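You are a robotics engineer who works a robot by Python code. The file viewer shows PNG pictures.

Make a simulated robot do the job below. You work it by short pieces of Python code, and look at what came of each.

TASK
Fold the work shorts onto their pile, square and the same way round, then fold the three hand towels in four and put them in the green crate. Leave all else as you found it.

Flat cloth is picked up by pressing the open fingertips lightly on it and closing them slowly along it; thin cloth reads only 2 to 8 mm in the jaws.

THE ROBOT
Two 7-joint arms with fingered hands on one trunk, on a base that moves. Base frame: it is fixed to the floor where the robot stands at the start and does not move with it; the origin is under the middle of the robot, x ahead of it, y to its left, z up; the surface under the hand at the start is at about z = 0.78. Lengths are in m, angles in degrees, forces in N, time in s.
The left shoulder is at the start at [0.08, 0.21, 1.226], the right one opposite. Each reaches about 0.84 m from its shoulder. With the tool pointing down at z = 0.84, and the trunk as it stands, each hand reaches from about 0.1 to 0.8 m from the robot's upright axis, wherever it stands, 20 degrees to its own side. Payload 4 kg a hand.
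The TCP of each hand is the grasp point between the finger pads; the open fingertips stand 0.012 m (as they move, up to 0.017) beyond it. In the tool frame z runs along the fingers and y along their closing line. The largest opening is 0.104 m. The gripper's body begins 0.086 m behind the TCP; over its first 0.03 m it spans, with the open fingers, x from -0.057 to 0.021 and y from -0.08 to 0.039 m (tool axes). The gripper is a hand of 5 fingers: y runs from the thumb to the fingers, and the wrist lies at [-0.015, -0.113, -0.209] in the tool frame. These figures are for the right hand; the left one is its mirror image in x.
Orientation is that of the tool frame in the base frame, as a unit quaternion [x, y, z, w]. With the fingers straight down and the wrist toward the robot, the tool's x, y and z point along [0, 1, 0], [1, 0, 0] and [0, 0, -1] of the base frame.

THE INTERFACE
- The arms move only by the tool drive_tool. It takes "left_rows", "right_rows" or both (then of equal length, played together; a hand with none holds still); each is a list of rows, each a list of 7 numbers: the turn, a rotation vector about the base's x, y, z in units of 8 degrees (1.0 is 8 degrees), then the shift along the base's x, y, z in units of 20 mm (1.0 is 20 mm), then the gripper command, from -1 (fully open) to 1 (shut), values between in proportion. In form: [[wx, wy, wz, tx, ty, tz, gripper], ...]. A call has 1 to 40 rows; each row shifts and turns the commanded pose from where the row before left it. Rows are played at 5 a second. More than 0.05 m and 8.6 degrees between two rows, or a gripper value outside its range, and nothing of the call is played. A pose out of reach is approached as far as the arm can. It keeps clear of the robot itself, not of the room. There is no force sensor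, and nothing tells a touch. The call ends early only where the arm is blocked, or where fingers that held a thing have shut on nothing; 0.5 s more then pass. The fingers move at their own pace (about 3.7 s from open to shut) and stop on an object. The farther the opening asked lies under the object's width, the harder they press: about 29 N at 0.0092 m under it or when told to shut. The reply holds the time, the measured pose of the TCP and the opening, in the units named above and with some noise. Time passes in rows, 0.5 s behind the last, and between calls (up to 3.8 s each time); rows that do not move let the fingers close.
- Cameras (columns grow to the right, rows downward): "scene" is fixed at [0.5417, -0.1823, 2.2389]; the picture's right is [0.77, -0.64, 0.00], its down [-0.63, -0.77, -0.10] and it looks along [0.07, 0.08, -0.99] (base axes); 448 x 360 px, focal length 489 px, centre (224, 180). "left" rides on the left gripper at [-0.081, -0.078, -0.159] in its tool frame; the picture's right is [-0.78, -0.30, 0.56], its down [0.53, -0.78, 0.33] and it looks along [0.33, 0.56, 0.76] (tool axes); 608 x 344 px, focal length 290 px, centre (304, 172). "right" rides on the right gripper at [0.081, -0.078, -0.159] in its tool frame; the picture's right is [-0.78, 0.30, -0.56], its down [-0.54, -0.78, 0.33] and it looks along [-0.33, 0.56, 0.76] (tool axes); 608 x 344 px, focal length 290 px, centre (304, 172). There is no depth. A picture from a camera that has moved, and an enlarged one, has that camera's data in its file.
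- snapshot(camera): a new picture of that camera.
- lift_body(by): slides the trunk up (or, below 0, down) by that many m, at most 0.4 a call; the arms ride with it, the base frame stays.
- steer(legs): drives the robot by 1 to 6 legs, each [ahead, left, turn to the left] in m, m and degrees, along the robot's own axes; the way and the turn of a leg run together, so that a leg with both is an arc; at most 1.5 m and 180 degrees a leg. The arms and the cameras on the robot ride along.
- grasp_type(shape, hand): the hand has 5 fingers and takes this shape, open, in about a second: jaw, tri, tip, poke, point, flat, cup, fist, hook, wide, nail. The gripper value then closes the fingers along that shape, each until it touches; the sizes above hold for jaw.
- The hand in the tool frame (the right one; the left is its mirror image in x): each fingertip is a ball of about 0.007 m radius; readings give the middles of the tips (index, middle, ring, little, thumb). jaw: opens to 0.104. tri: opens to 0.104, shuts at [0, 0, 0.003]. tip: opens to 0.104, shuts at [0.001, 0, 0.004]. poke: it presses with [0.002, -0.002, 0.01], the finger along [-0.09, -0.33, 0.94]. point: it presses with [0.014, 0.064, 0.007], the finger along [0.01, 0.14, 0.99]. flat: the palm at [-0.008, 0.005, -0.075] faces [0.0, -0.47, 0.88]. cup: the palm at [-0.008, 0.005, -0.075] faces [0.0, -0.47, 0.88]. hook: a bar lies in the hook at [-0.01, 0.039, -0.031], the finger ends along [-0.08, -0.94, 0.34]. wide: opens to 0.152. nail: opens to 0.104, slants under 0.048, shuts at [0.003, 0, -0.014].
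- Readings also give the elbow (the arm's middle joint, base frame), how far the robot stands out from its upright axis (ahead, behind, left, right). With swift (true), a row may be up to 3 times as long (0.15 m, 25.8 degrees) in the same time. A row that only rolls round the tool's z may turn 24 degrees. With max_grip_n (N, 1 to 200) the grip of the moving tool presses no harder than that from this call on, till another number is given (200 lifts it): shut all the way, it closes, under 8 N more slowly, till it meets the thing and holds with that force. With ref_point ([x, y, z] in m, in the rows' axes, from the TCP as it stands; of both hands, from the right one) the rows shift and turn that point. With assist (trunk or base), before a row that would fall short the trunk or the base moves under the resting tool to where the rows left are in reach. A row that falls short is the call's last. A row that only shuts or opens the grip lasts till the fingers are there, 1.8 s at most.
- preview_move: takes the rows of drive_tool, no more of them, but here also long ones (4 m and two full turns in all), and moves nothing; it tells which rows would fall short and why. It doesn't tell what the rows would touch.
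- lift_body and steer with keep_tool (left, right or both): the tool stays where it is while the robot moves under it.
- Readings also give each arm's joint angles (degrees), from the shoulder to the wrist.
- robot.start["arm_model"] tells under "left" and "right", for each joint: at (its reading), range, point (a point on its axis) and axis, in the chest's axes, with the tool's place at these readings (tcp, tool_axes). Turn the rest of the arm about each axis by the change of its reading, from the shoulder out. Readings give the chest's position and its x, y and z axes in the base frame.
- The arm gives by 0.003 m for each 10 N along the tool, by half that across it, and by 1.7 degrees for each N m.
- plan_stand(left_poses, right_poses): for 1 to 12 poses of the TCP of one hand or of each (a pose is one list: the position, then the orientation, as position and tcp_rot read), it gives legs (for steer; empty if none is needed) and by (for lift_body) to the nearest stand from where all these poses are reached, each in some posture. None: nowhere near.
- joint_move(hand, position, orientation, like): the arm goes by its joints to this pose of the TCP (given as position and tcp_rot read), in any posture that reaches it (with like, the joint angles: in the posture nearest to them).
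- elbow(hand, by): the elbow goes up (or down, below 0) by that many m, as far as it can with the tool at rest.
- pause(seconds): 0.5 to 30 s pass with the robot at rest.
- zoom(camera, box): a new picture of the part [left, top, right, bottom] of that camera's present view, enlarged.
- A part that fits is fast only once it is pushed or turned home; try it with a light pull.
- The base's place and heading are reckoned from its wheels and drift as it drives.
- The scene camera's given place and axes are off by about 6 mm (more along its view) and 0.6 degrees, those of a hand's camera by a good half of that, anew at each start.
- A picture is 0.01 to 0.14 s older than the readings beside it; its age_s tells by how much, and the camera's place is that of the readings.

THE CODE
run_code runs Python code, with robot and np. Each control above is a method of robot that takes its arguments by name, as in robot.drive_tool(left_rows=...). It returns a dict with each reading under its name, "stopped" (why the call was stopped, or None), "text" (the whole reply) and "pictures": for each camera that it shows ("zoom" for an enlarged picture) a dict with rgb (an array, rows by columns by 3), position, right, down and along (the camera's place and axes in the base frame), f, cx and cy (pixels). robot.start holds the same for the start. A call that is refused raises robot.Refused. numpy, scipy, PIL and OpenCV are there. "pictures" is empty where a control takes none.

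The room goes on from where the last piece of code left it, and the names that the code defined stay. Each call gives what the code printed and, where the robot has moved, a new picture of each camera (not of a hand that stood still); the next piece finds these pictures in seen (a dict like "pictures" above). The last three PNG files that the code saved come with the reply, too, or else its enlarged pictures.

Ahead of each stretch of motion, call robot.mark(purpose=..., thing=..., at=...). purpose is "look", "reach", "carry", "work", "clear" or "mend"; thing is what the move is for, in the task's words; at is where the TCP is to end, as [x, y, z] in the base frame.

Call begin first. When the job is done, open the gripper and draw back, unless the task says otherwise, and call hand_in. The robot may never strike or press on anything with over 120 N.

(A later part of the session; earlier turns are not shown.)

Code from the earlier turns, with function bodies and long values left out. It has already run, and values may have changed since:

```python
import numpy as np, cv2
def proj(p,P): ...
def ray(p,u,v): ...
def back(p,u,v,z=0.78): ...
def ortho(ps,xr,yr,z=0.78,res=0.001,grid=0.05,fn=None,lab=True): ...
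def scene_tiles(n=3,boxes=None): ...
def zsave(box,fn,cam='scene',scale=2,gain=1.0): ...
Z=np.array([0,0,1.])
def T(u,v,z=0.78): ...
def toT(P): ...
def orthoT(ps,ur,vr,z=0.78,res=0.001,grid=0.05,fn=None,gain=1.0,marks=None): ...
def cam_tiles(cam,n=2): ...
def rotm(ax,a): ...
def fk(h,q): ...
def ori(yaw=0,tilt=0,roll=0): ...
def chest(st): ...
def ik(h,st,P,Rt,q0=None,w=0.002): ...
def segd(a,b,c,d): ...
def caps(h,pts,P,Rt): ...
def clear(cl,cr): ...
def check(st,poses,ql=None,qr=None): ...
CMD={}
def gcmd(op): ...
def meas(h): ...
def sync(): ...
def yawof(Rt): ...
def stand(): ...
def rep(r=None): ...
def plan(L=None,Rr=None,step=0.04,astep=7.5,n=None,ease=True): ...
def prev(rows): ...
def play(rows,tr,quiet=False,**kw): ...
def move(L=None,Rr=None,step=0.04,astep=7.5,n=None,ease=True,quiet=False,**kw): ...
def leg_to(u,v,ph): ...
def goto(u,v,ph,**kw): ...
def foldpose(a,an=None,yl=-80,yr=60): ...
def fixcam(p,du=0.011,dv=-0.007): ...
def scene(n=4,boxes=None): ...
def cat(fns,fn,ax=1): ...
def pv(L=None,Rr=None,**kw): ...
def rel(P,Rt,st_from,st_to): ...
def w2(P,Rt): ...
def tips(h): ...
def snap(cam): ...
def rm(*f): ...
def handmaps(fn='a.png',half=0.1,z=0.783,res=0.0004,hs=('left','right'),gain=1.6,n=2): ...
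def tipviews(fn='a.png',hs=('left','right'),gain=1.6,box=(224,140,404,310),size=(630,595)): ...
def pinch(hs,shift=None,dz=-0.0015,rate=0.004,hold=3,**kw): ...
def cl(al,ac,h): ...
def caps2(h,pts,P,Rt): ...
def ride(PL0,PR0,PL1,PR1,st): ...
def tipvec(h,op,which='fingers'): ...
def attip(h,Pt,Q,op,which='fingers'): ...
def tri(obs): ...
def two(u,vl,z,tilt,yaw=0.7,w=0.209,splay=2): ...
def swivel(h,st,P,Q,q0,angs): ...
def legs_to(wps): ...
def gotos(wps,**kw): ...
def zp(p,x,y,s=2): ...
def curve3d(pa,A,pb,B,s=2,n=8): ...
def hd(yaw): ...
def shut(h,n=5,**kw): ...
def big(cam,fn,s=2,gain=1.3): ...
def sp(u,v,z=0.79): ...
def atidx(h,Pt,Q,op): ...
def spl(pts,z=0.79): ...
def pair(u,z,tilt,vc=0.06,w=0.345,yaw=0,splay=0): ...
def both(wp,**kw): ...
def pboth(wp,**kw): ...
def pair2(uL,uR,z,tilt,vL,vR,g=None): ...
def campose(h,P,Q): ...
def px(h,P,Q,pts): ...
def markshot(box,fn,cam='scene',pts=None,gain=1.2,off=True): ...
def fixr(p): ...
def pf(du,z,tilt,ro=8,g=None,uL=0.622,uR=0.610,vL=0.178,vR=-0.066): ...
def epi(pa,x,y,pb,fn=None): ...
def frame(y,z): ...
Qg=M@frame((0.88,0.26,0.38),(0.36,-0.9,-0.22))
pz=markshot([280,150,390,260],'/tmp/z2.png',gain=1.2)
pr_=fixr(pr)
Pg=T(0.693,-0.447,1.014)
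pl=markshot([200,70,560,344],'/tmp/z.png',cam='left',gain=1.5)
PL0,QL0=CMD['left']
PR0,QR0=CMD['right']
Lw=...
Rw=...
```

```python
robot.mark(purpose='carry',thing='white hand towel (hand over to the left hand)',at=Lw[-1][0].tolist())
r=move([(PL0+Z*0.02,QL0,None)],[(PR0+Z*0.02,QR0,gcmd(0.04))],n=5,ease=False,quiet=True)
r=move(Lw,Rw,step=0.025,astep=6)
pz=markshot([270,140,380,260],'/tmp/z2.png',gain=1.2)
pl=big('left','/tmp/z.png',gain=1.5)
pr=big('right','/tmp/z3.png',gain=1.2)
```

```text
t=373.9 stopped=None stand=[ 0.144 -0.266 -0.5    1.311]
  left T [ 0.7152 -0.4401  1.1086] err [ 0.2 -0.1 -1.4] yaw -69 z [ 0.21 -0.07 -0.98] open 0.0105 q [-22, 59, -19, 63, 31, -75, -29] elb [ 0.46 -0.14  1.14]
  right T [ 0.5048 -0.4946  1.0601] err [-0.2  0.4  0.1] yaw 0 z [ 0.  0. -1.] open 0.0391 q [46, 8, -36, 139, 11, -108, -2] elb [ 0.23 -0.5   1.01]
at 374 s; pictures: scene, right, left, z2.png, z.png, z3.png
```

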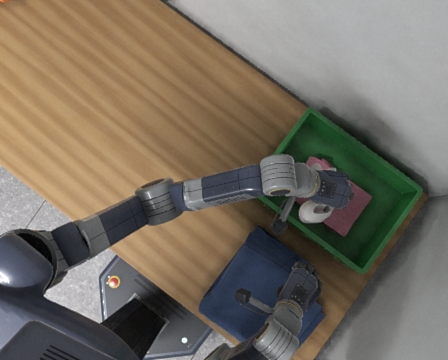

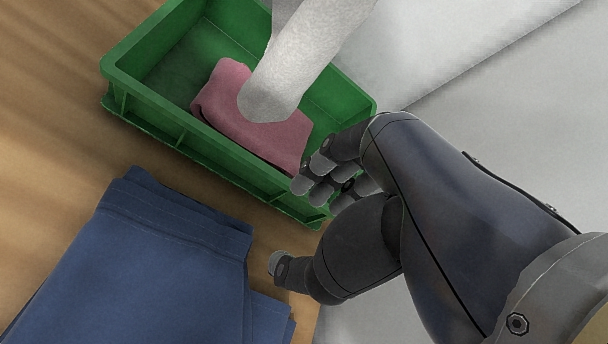

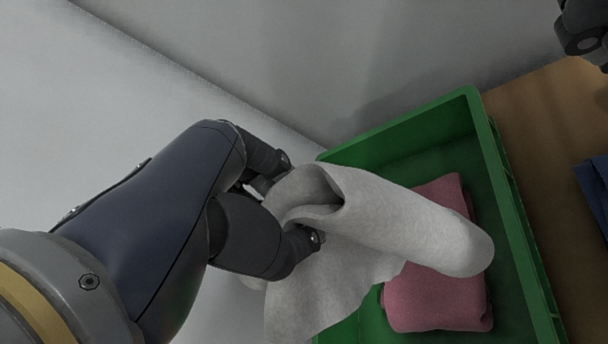

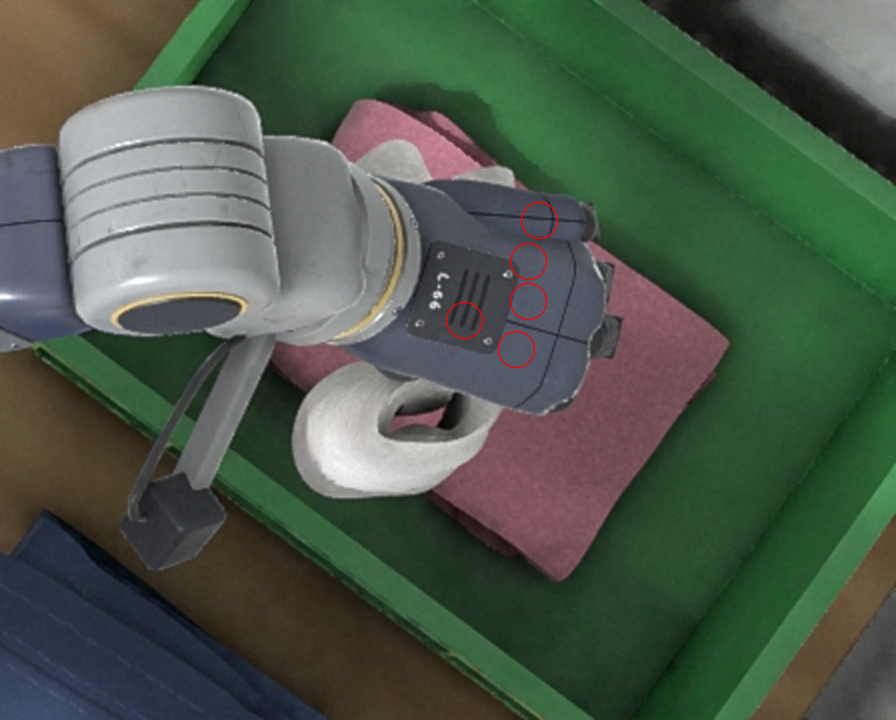

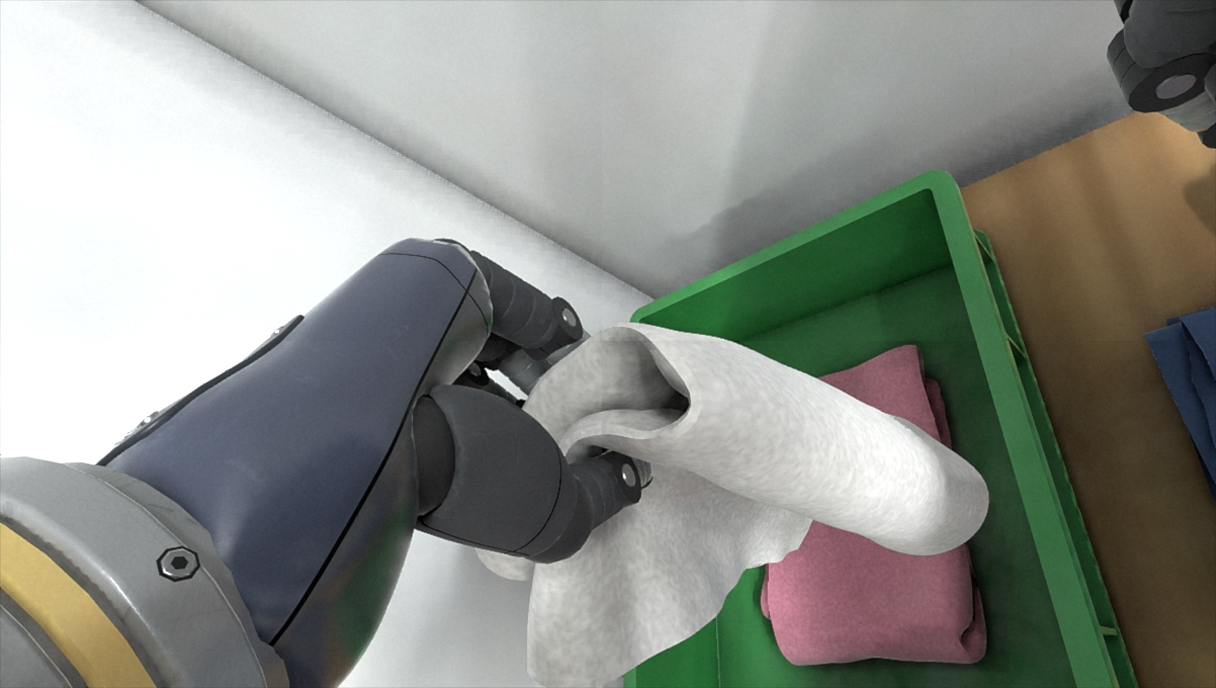

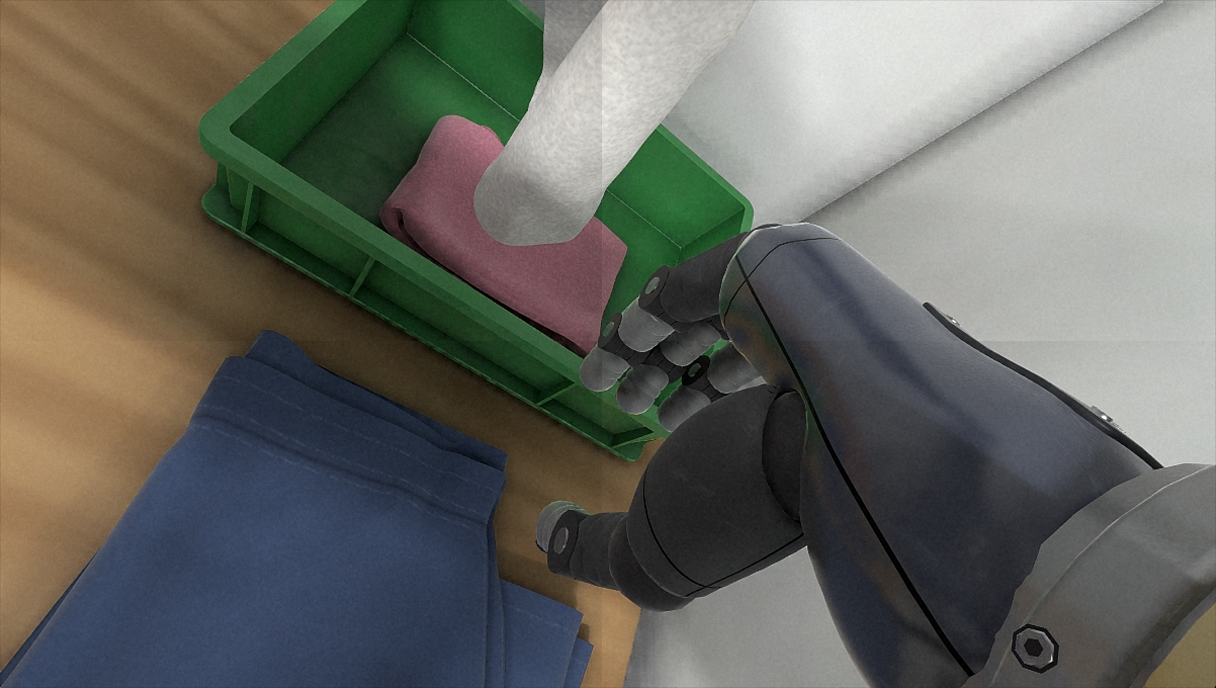

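```python
pl=markshot([230,130,520,344],'/tmp/z.png',cam='left',gain=1.7)
pr=markshot([200,0,420,140],'/tmp/z3.png',cam='right',gain=1.1); pr_=fixr(pr)
pz=markshot([285,165,365,235],'/tmp/z2.png',gain=1.2)
```

```text
at 374 s; pictures: z.png, z3.png, z2.png
```

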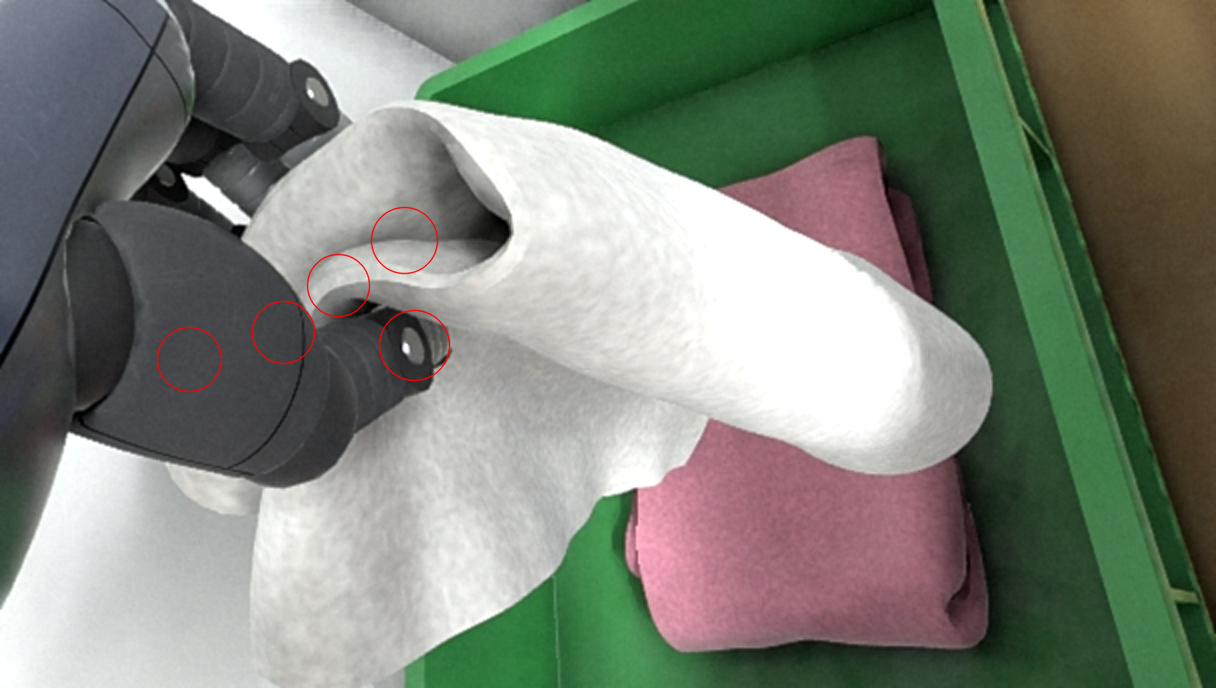

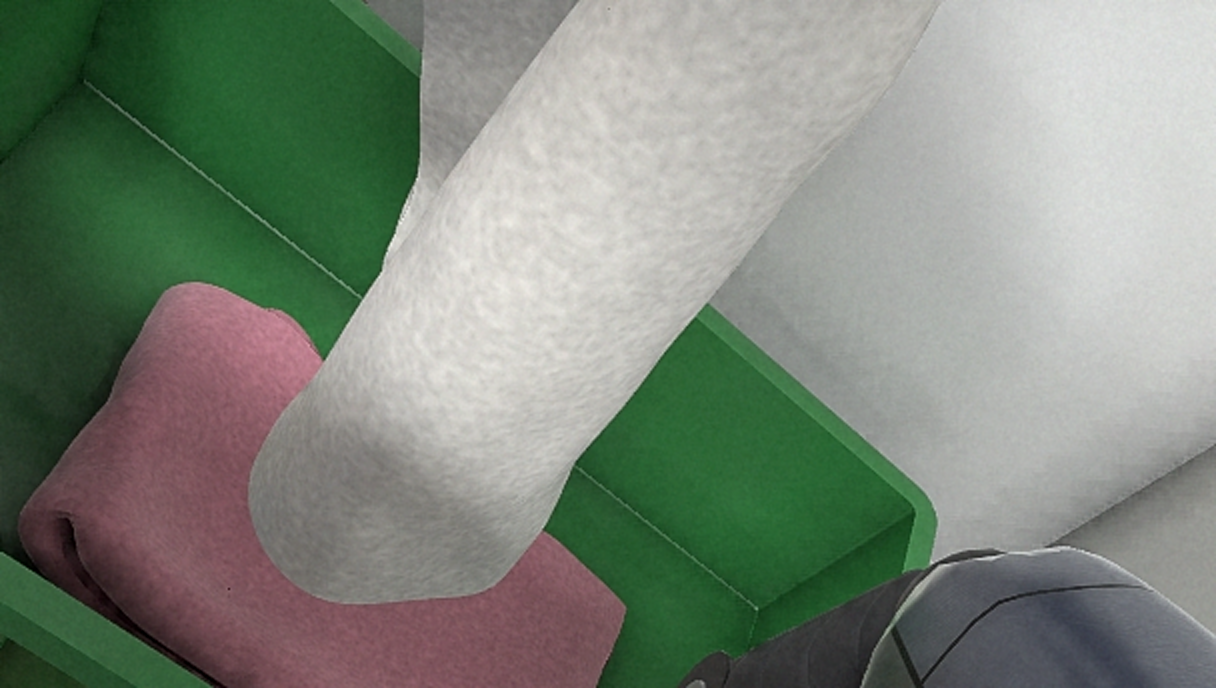

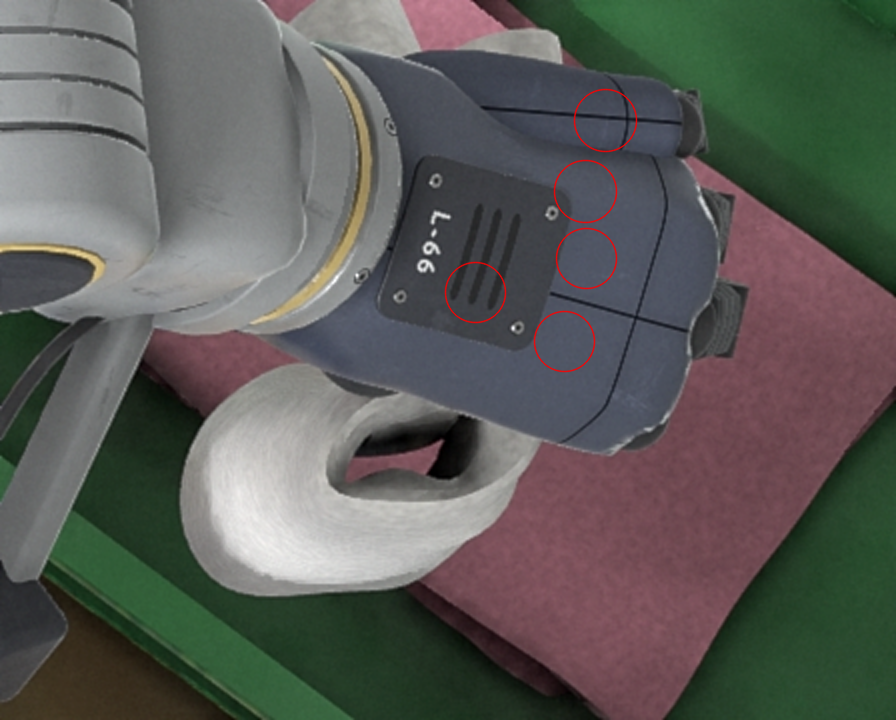

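```python
P0,Q0=CMD['left']; yh=hd(-68); xh=hd(22)
def loc(X): d=X-P0; return np.round([d@xh,d@yh,d[2]],3)
X,e=tri([(pl,975/2,430/2),(pr_,330/2,600/2)]); print('tube bottom',X,e,loc(T(*X)))
for z in (0.93,):
    print('scene',[loc(back(pz,x/2,y/2,z)).tolist() for x,y in [(182,490),(250,595),(400,587),(240,390),(350,0),(553,30)]])
    print('left',[loc(back(pl,x/2,y/2,z)).tolist() for x,y in [(992,385),(890,473),(705,420),(685,465),(600,497),(555,575),(410,665),(300,688)]])
print('top',loc(back(pz,470/2,490/2,1.125)),loc(back(pz,330/2,470/2,1.125)),loc(back(pz,530/2,450/2,1.125)))
```

```text
tube bottom [ 0.66408577 -0.44737418  0.91930946] [0.0072, 0.0072] [-0.05  -0.012 -0.191]
scene [[-0.046, -0.038, -0.18], [-0.068, -0.014, -0.18], [-0.056, 0.023, -0.18], [-0.017, -0.03, -0.18], [0.09, -0.026, -0.18], [0.096, 0.027, -0.18]]
left [[-0.06, -0.014, -0.18], [-0.023, -0.022, -0.18], [0.022, 0.017, -0.18], [0.035, 0.007, -0.18], [0.071, 0.011, -0.18], [0.1, -0.005, -0.18], [0.179, -0.01, -0.18], [0.246, 0.002, -0.18]]
top [-0.047 -0.003  0.015] [-0.05  -0.034  0.015] [-0.035  0.008  0.015]
at 374 s; pictures: none, as the robot has not moved
```

```python
uc=0.762
PRk,QRk=CMD['right']
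path=[(-0.572,1.03,24),(-0.568,0.992,24),(-0.53,0.965,22),(-0.475,0.915,19),(-0.425,0.865,15),(-0.395,0.832,10)]
for s in [stand(),(0.16,-0.285,-10,1.31),(0.16,-0.29,-14,1.31)]:
    PR2,QR2=rel(PRk,QRk,stand(),s); print(np.round(s,3),np.round(toT(PR2),3))
    check(s,[(T(uc,v,z),ori(-90,t,10),PR2,QR2) for v,z,t in path[1:2]+path[3:4]+path[5:]],np.array([-22,59,-19,63,31,-75,-29.]),None)
```

```text
[ 0.144 -0.266 -0.5    1.311] [ 0.505 -0.495  1.06 ]
L [-32.  72.   8.   2.  59. -44. -99.] 0.024 6 elb [ 0.46 -0.21  1.2 ] | R [   6.    8.    5.  138.    6. -109.   -7.] 0.000 0 elb [ 0.24 -0.48  1.01] clr 0.107
L [ -25.   66.    7.    2.   58.  -49. -105.] 0.014 4 elb [ 0.46 -0.17  1.17] | R [   6.    8.    5.  138.    6. -109.   -7.] 0.000 0 elb [ 0.24 -0.48  1.01] clr 0.151
L [ -20.   60.    3.    2.   54.  -46. -108.] 0.016 4 elb [ 0.46 -0.15  1.15] | R [   6.    8.    5.  138.    6. -109.   -7.] 0.000 0 elb [ 0.24 -0.48  1.01] clr 0.203
[  0.16   -0.285 -10.      1.31 ] [ 0.478 -0.571  1.059]
L [-21.  63.   2.  20.  59. -55. -90.] 0.000 0 elb [ 0.49 -0.23  1.16] | R [   6.    8.    5.  138.    6. -109.   -7.] 0.000 0 elb [ 0.22 -0.51  1.01] clr 0.168
L [-14.  51.   1.  30.  56. -60. -93.] 0.000 0 elb [ 0.47 -0.18  1.11] | R [   6.    8.    5.  138.    6. -109.   -7.] 0.000 0 elb [ 0.22 -0.51  1.01] clr 0.224
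L [ -8.  47.  -2.  26.  52. -58. -99.] 0.000 0 elb [ 0.47 -0.15  1.09] | R [   6.    8.    5.  138.    6. -109.   -7.] 0.000 0 elb [ 0.22 -0.51  1.01] clr 0.272
[  0.16  -0.29 -14.     1.31] [ 0.457 -0.597  1.059]
L [-16.  57.  -1.  31.  58. -58. -84.] 0.000 0 elb [ 0.49 -0.23  1.13] | R [   6.    8.    5.  138.    6. -109.   -7.] 0.000 0 elb [ 0.2  -0.52  1.01] clr 0.200
L [ -8.  46.  -2.  38.  56. -62. -90.] 0.000 0 elb [ 0.47 -0.18  1.09] | R [   6.    8.    5.  138.    6. -109.   -7.] 0.000 0 elb [ 0.2  -0.52  1.01] clr 0.258
L [ -2.  41.  -3.  34.  52. -60. -96.] 0.000 0 elb [ 0.46 -0.16  1.07] | R [   6.    8.    5.  138.    6. -109.   -7.] 0.000 0 elb [ 0.2  -0.52  1.01] clr 0.293
at 374 s; pictures: none, as the robot has not moved
```

```python
robot.mark(purpose='carry',thing='white hand towel into the green crate',at=T(uc,-0.395,0.832).tolist())
r=goto(0.157,-0.288,-13)
A=[(T(0.745,-0.575,1.075),ori(-88,18,10),None),(T(uc,-0.572,1.015),ori(-90,23,10),None)]
r=pv(A,None); assert 'every row' in r['text']
r=move(A,None,step=0.022)
pz=markshot([280,150,420,280],'/tmp/z2.png',gain=1.2)
pl=big('left','/tmp/z.png',gain=1.6)
pr=big('right','/tmp/z3.png',gain=1.3)
```

```text
leg [  0.015  -0.021 -12.5  ]
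t=375.8 stopped=None stand=[  0.157  -0.289 -13.      1.311]
  left T [ 0.6763 -0.5825  1.1089] err [0. 0. 0.] yaw -82 z [ 0.19 -0.11 -0.98] open 0.0105 q [-22, 59, -19, 63, 30, -75, -29] elb [ 0.49 -0.23  1.14]
  right T [ 0.4594 -0.5896  1.0595] err [0. 0. 0.] yaw -12 z [ 0.  0. -1.] open 0.0391 q [46, 8, -36, 139, 11, -108, -2] elb [ 0.19 -0.54  1.01]
6 rows: every row is in reach
t=378.2 stopped=None stand=[  0.157  -0.289 -13.      1.311]
  left T [ 0.7622 -0.5712  1.015 ] err [0.2 0.8 0. ] yaw -94 z [ 0.16 -0.39 -0.91] open 0.0099 q [-17, 59, -6, 33, 59, -58, -78] elb [ 0.5  -0.22  1.14]
  right T [ 0.4593 -0.5886  1.0598] err [-0.1  1.   0.3] yaw -12 z [ 0.  0. -1.] open 0.0391 q [46, 8, -36, 139, 11, -108, -2] elb [ 0.19 -0.54  1.01]
at 380 s; pictures: scene, right, left, z2.png, z.png, z3.png
```

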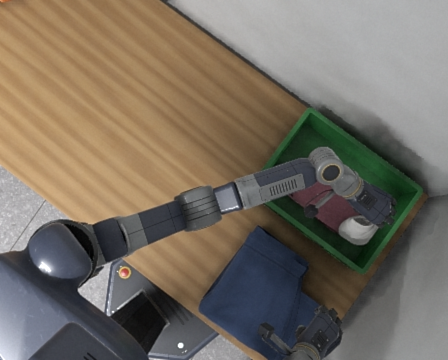

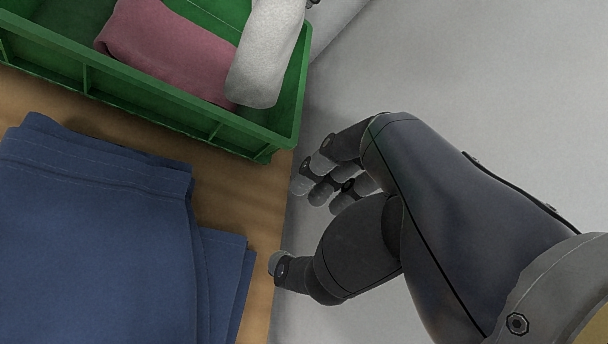

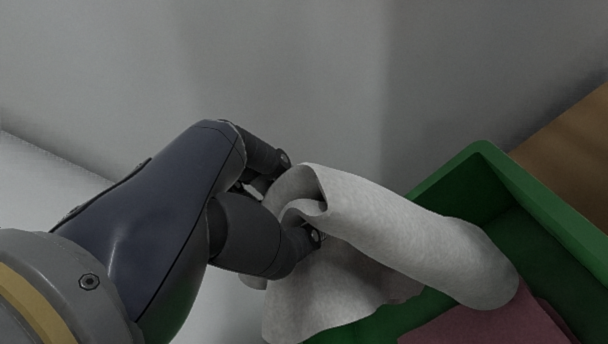

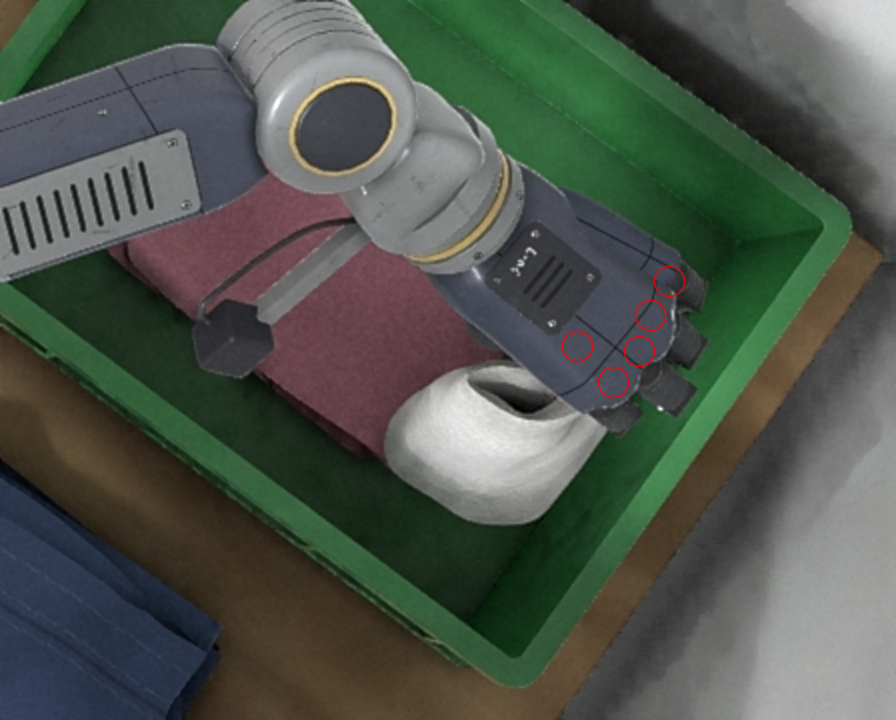

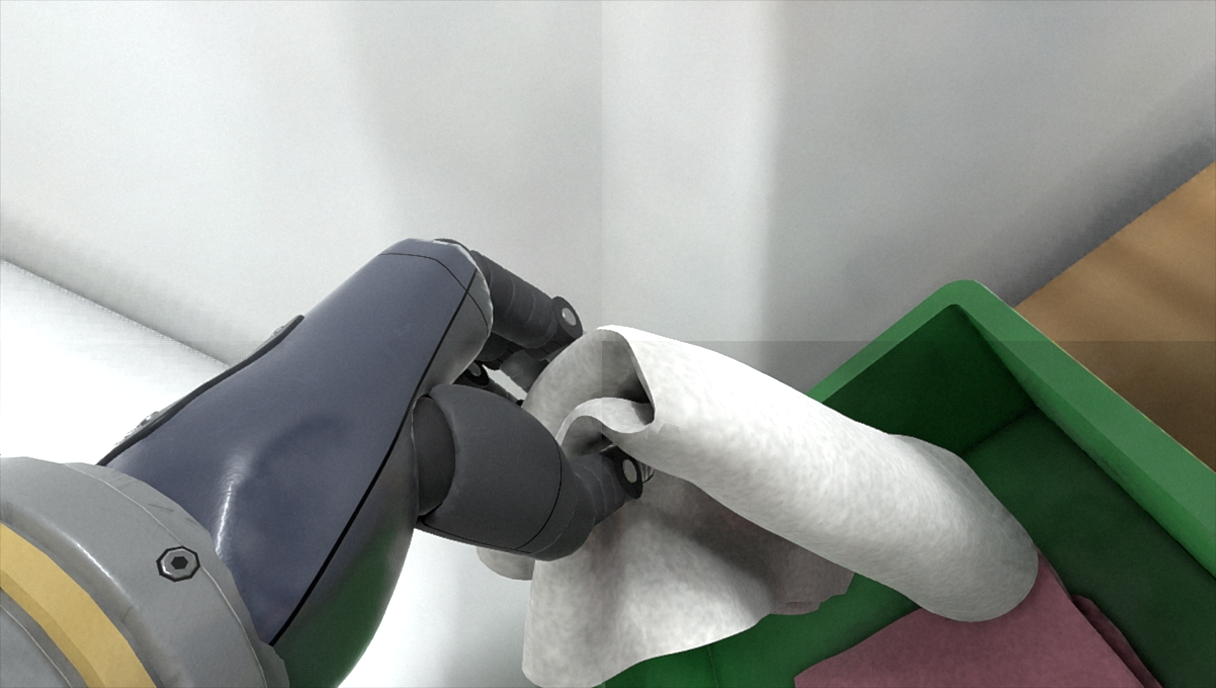

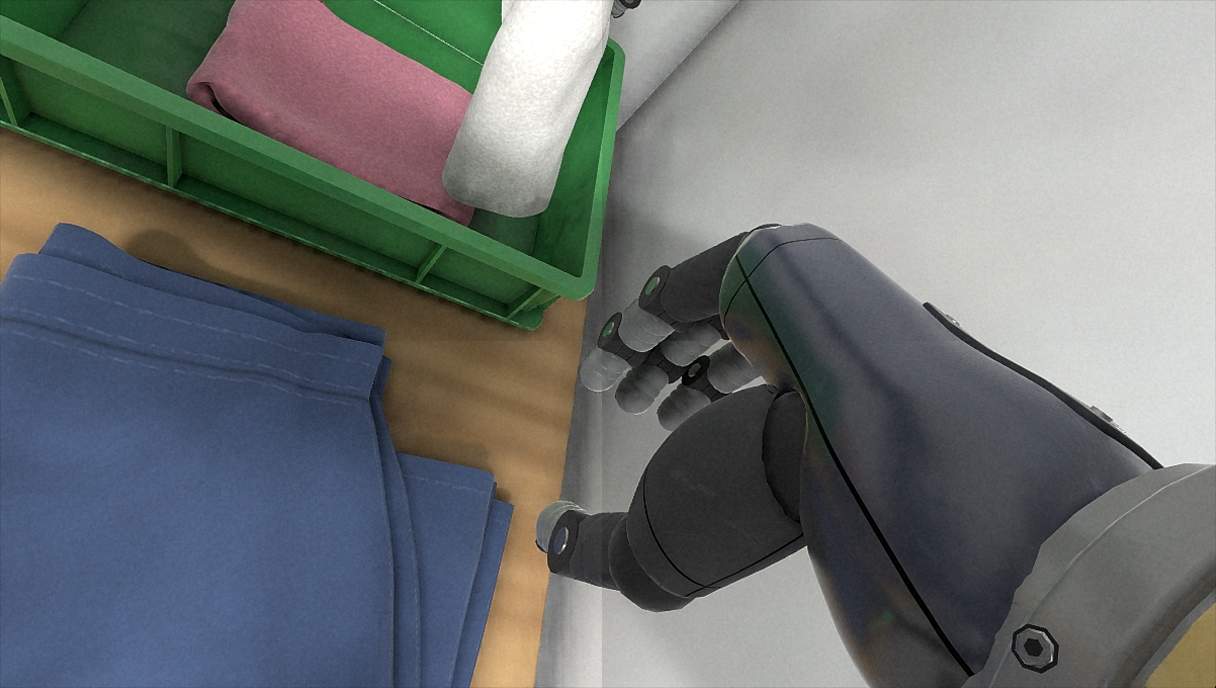

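```python
B1=[(T(uc+0.002,v,z),ori(-88,t,10),None) for v,z,t in [(-0.583,0.993,24),(-0.54,0.967,22),(-0.475,0.915,20)]]
r=pv(B1,None); assert 'every row' in r['text']
r=move(B1,None,step=0.02)
pz=markshot([270,140,410,270],'/tmp/z2.png',gain=1.2)
pl=big('left','/tmp/z.png',gain=1.6)
pr=markshot([60,0,340,158],'/tmp/z3.png',cam='right',gain=1.3)
```

```text
6 rows: every row is in reach
t=382.4 stopped=None stand=[  0.157  -0.289 -13.      1.311]
  left T [ 0.7642 -0.4734  0.9151] err [0.2 1.6 0.1] yaw -92 z [ 0.17 -0.33 -0.93] open 0.0099 q [-8, 45, -5, 39, 59, -59, -88] elb [ 0.47 -0.17  1.09]
  right T [ 0.4594 -0.5883  1.0599] err [0.  1.3 0.4] yaw -12 z [ 0. -0. -1.] open 0.0391 q [46, 8, -36, 139, 11, -108, -2] elb [ 0.19 -0.54  1.01]
at 383 s; pictures: scene, left, z2.png, z.png, z3.png
```

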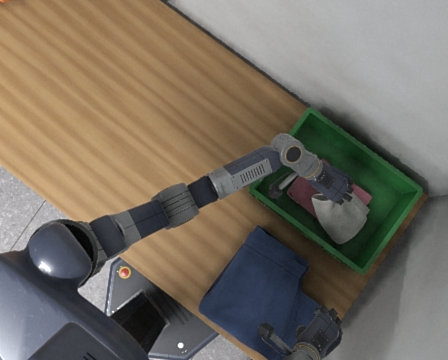

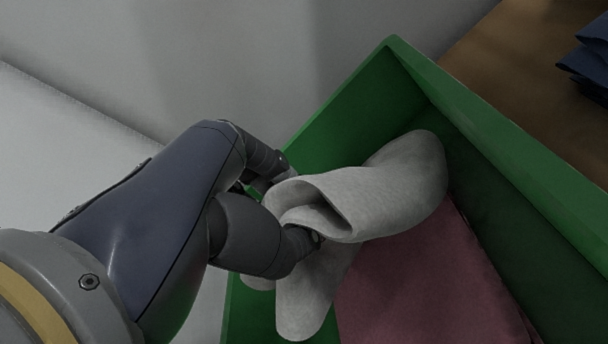

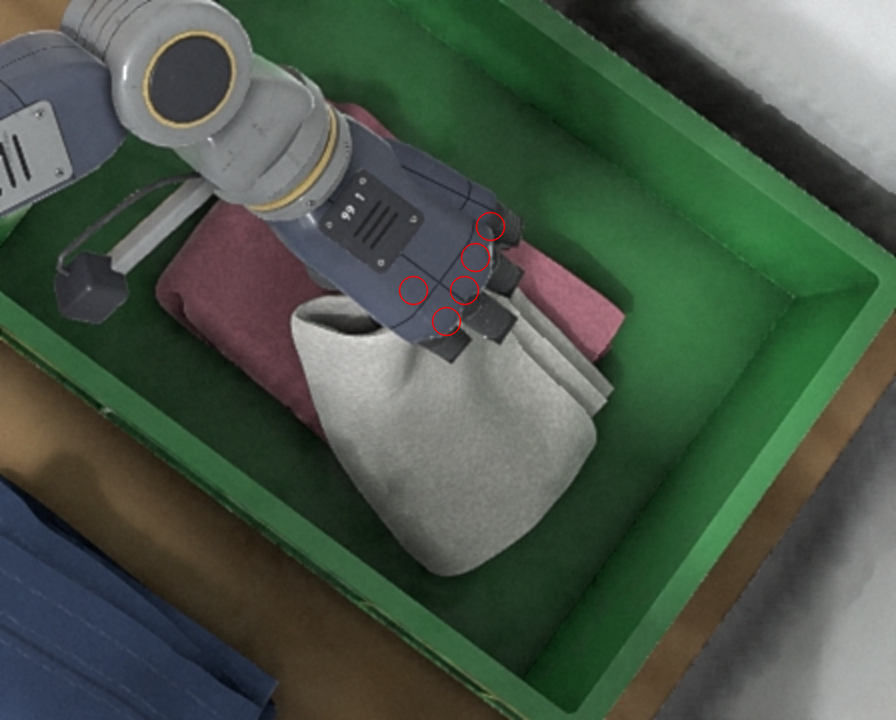

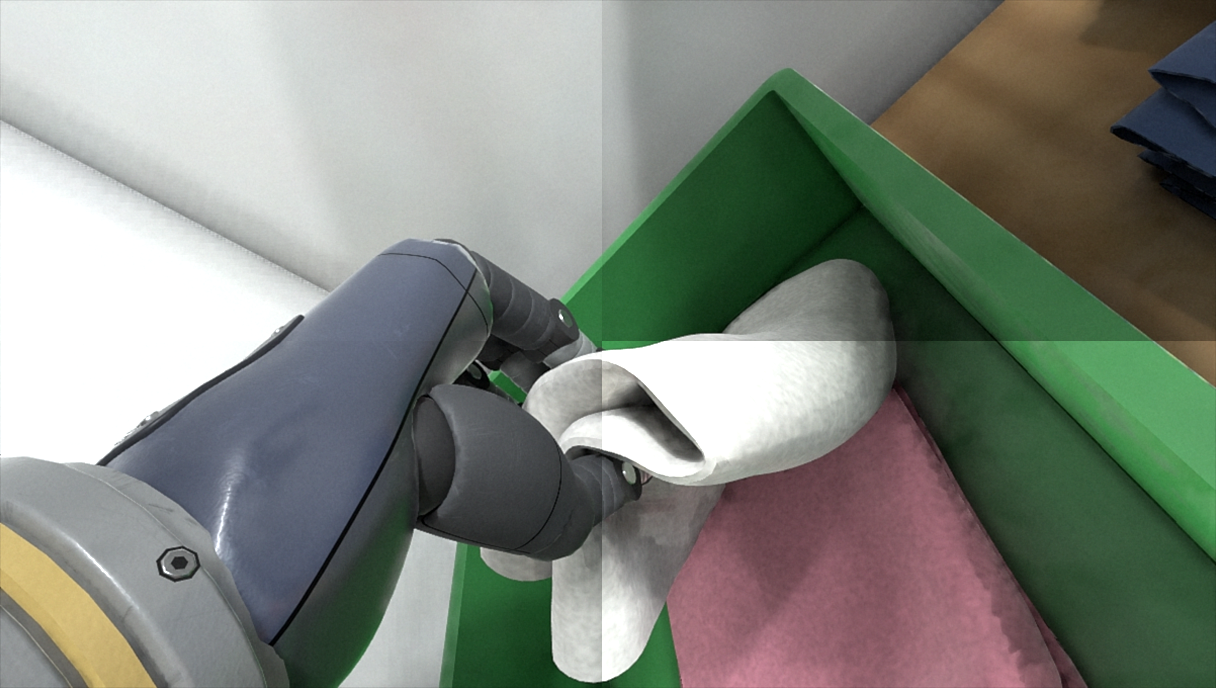

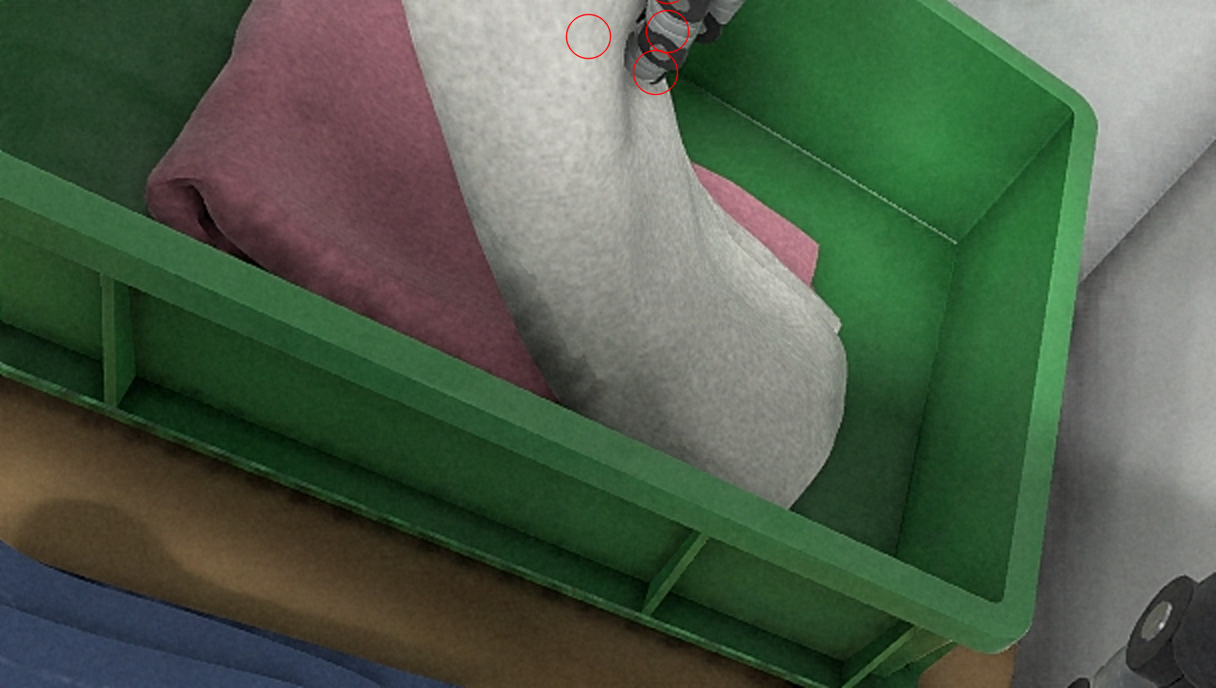

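```python
S=scene(); ps=S
_=orthoT(S,(0.62,0.94),(-0.68,-0.33),z=0.805,res=0.0004,grid=0.02,fn='/tmp/o.png',gain=1.3,marks=list(tips('left')))
pz=markshot([335,190,385,240],'/tmp/z2.png',gain=1.3)
```

```text
at 383 s; pictures: o.png, z2.png
```

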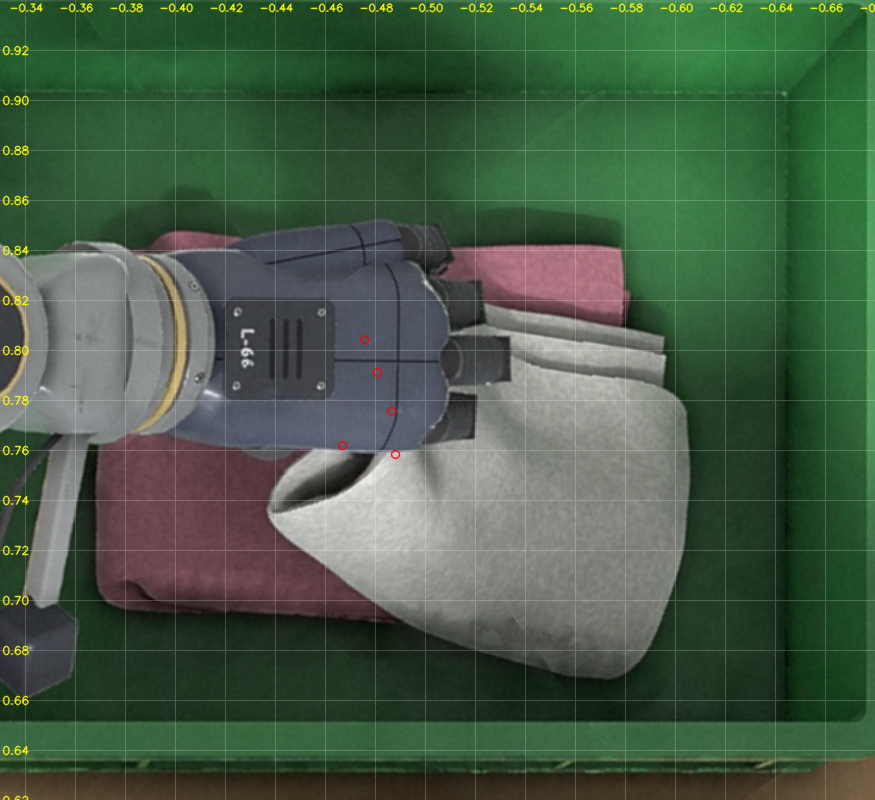

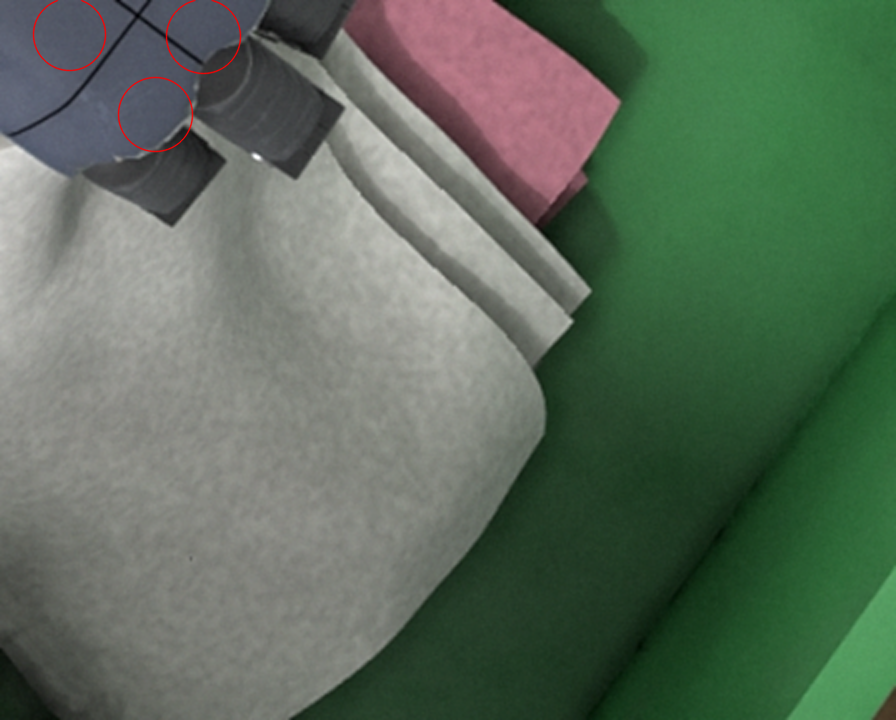

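```python
B2=[(T(0.776,-0.425,0.868),ori(-88,20,8),None),(T(0.778,-0.393,0.832),ori(-88,19,5),None)]
r=pv(B2,None); assert 'every row' in r['text']
r=move(B2,None,step=0.018)
S=scene(); ps=S
_=orthoT(S,(0.62,0.94),(-0.68,-0.30),z=0.815,res=0.0004,grid=0.02,fn='/tmp/o.png',gain=1.3,marks=list(tips('left')))
pl=big('left','/tmp/z.png',gain=1.7)
pr=markshot([40,0,320,158],'/tmp/z3.png',cam='right',gain=1.3)
```

```text
5 rows: every row is in reach
t=384.9 stopped=None stand=[  0.157  -0.289 -13.      1.311]
  left T [ 0.7781 -0.3917  0.8331] err [0.1 1.3 1.1] yaw -90 z [ 0.1  -0.32 -0.94] open 0.0095 q [0, 51, 0, 14, 64, -61, -109] elb [ 0.5  -0.15  1.11]
  right T [ 0.4593 -0.588   1.0599] err [-0.   1.6  0.4] yaw -12 z [ 0. -0. -1.] open 0.0391 q [46, 8, -36, 139, 11, -108, -2] elb [ 0.19 -0.54  1.01]
at 385 s; pictures: scene, left, o.png, z.png, z3.png
```

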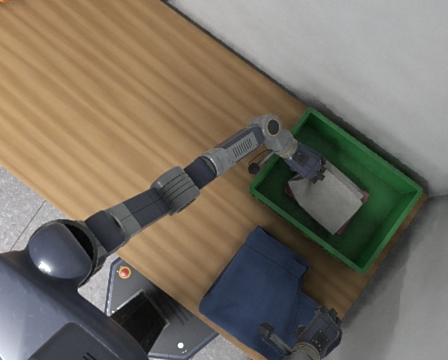

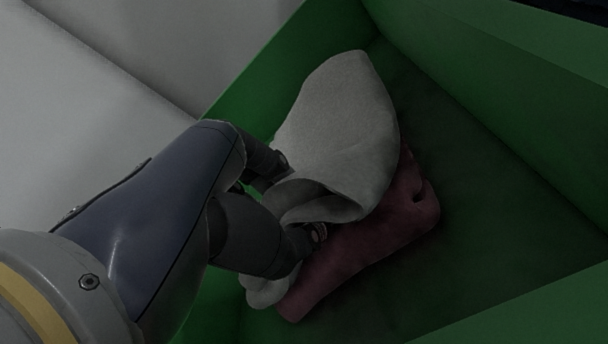

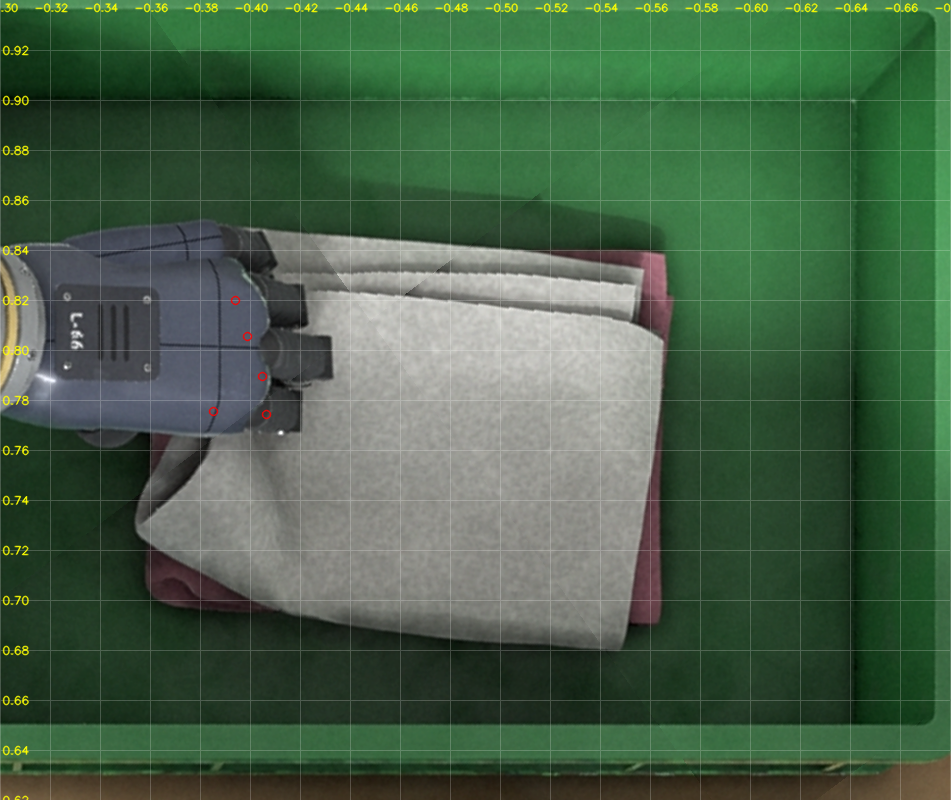

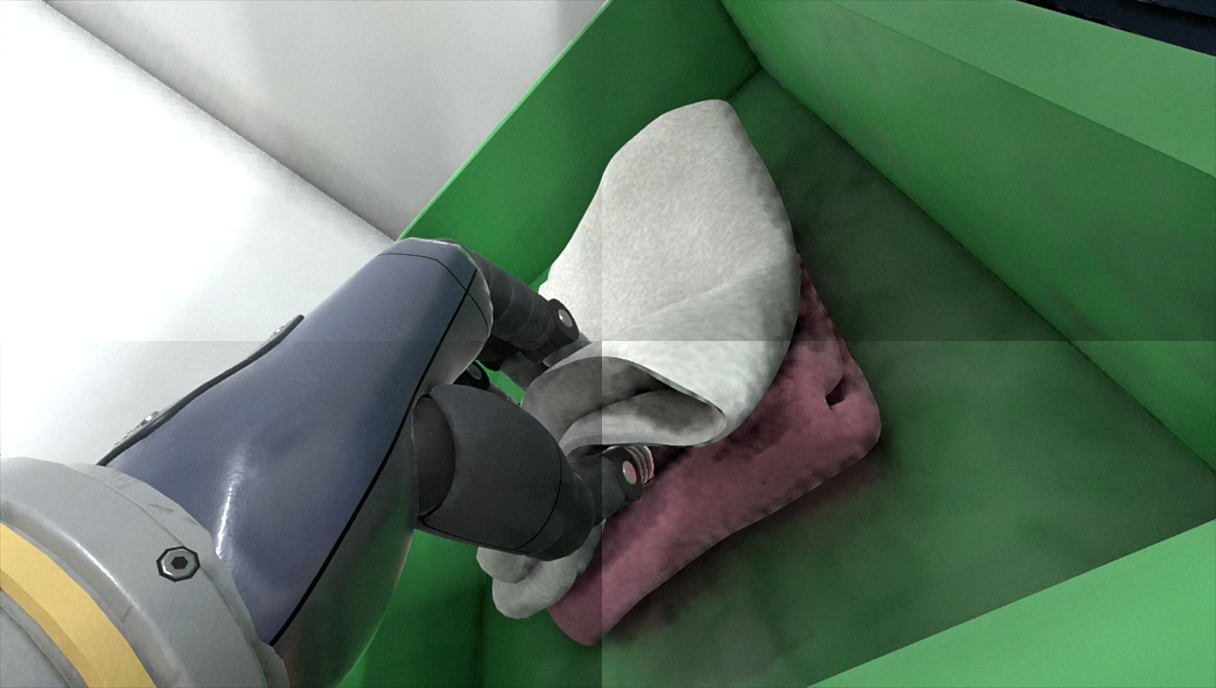

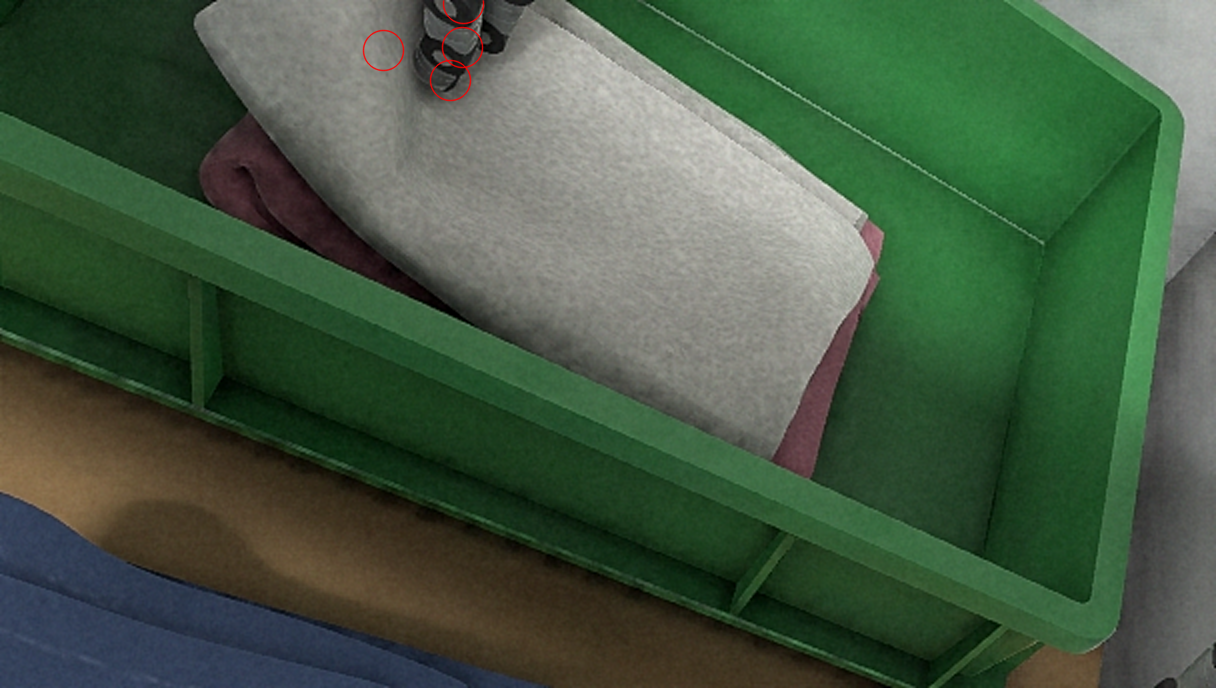

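```python
robot.mark(purpose='clear',thing='white hand towel',at=T(0.66,-0.30,1.0).tolist())
r=move([(T(0.778,-0.391,0.833),ori(-88,17,5),gcmd(0.025)),(T(0.776,-0.381,0.838),ori(-88,10,5),gcmd(0.052))],None,n=8,ease=False,quiet=True,max_grip_n=200)
r=move([(T(0.774,-0.376,0.885),ori(-88,7,5),None),(T(0.745,-0.36,0.95),ori(-72,5,0),None),(T(0.65,-0.27,1.0),ori(-25,0,0),gcmd(0.045))],None,step=[0.022,0.04,0.04])
S=scene(); ps=S
_=orthoT(S,(0.62,0.94),(-0.68,-0.30),z=0.815,res=0.0004,grid=0.02,fn='/tmp/o.png',gain=1.2)
pl=big('left','/tmp/z.png',gain=1.5)
pr=markshot([40,0,320,158],'/tmp/z3.png',cam='right',gain=1.2)
```

```text
t=390.0 stopped=None stand=[  0.157  -0.289 -13.      1.311]
  left T [ 0.6494 -0.2688  1.0005] err [-0.6  1.2  0.5] yaw -25 z [ 0.  0. -1.] open 0.0459 q [2, 15, -12, 111, 4, -89, 0] elb [ 0.34 -0.11  1.02]
  right T [ 0.4596 -0.588   1.0599] err [0.2 1.6 0.4] yaw -12 z [ 0. -0. -1.] open 0.0391 q [46, 8, -36, 139, 11, -108, -2] elb [ 0.19 -0.54  1.01]
at 390 s; pictures: scene, left, o.png, z.png, z3.png
```

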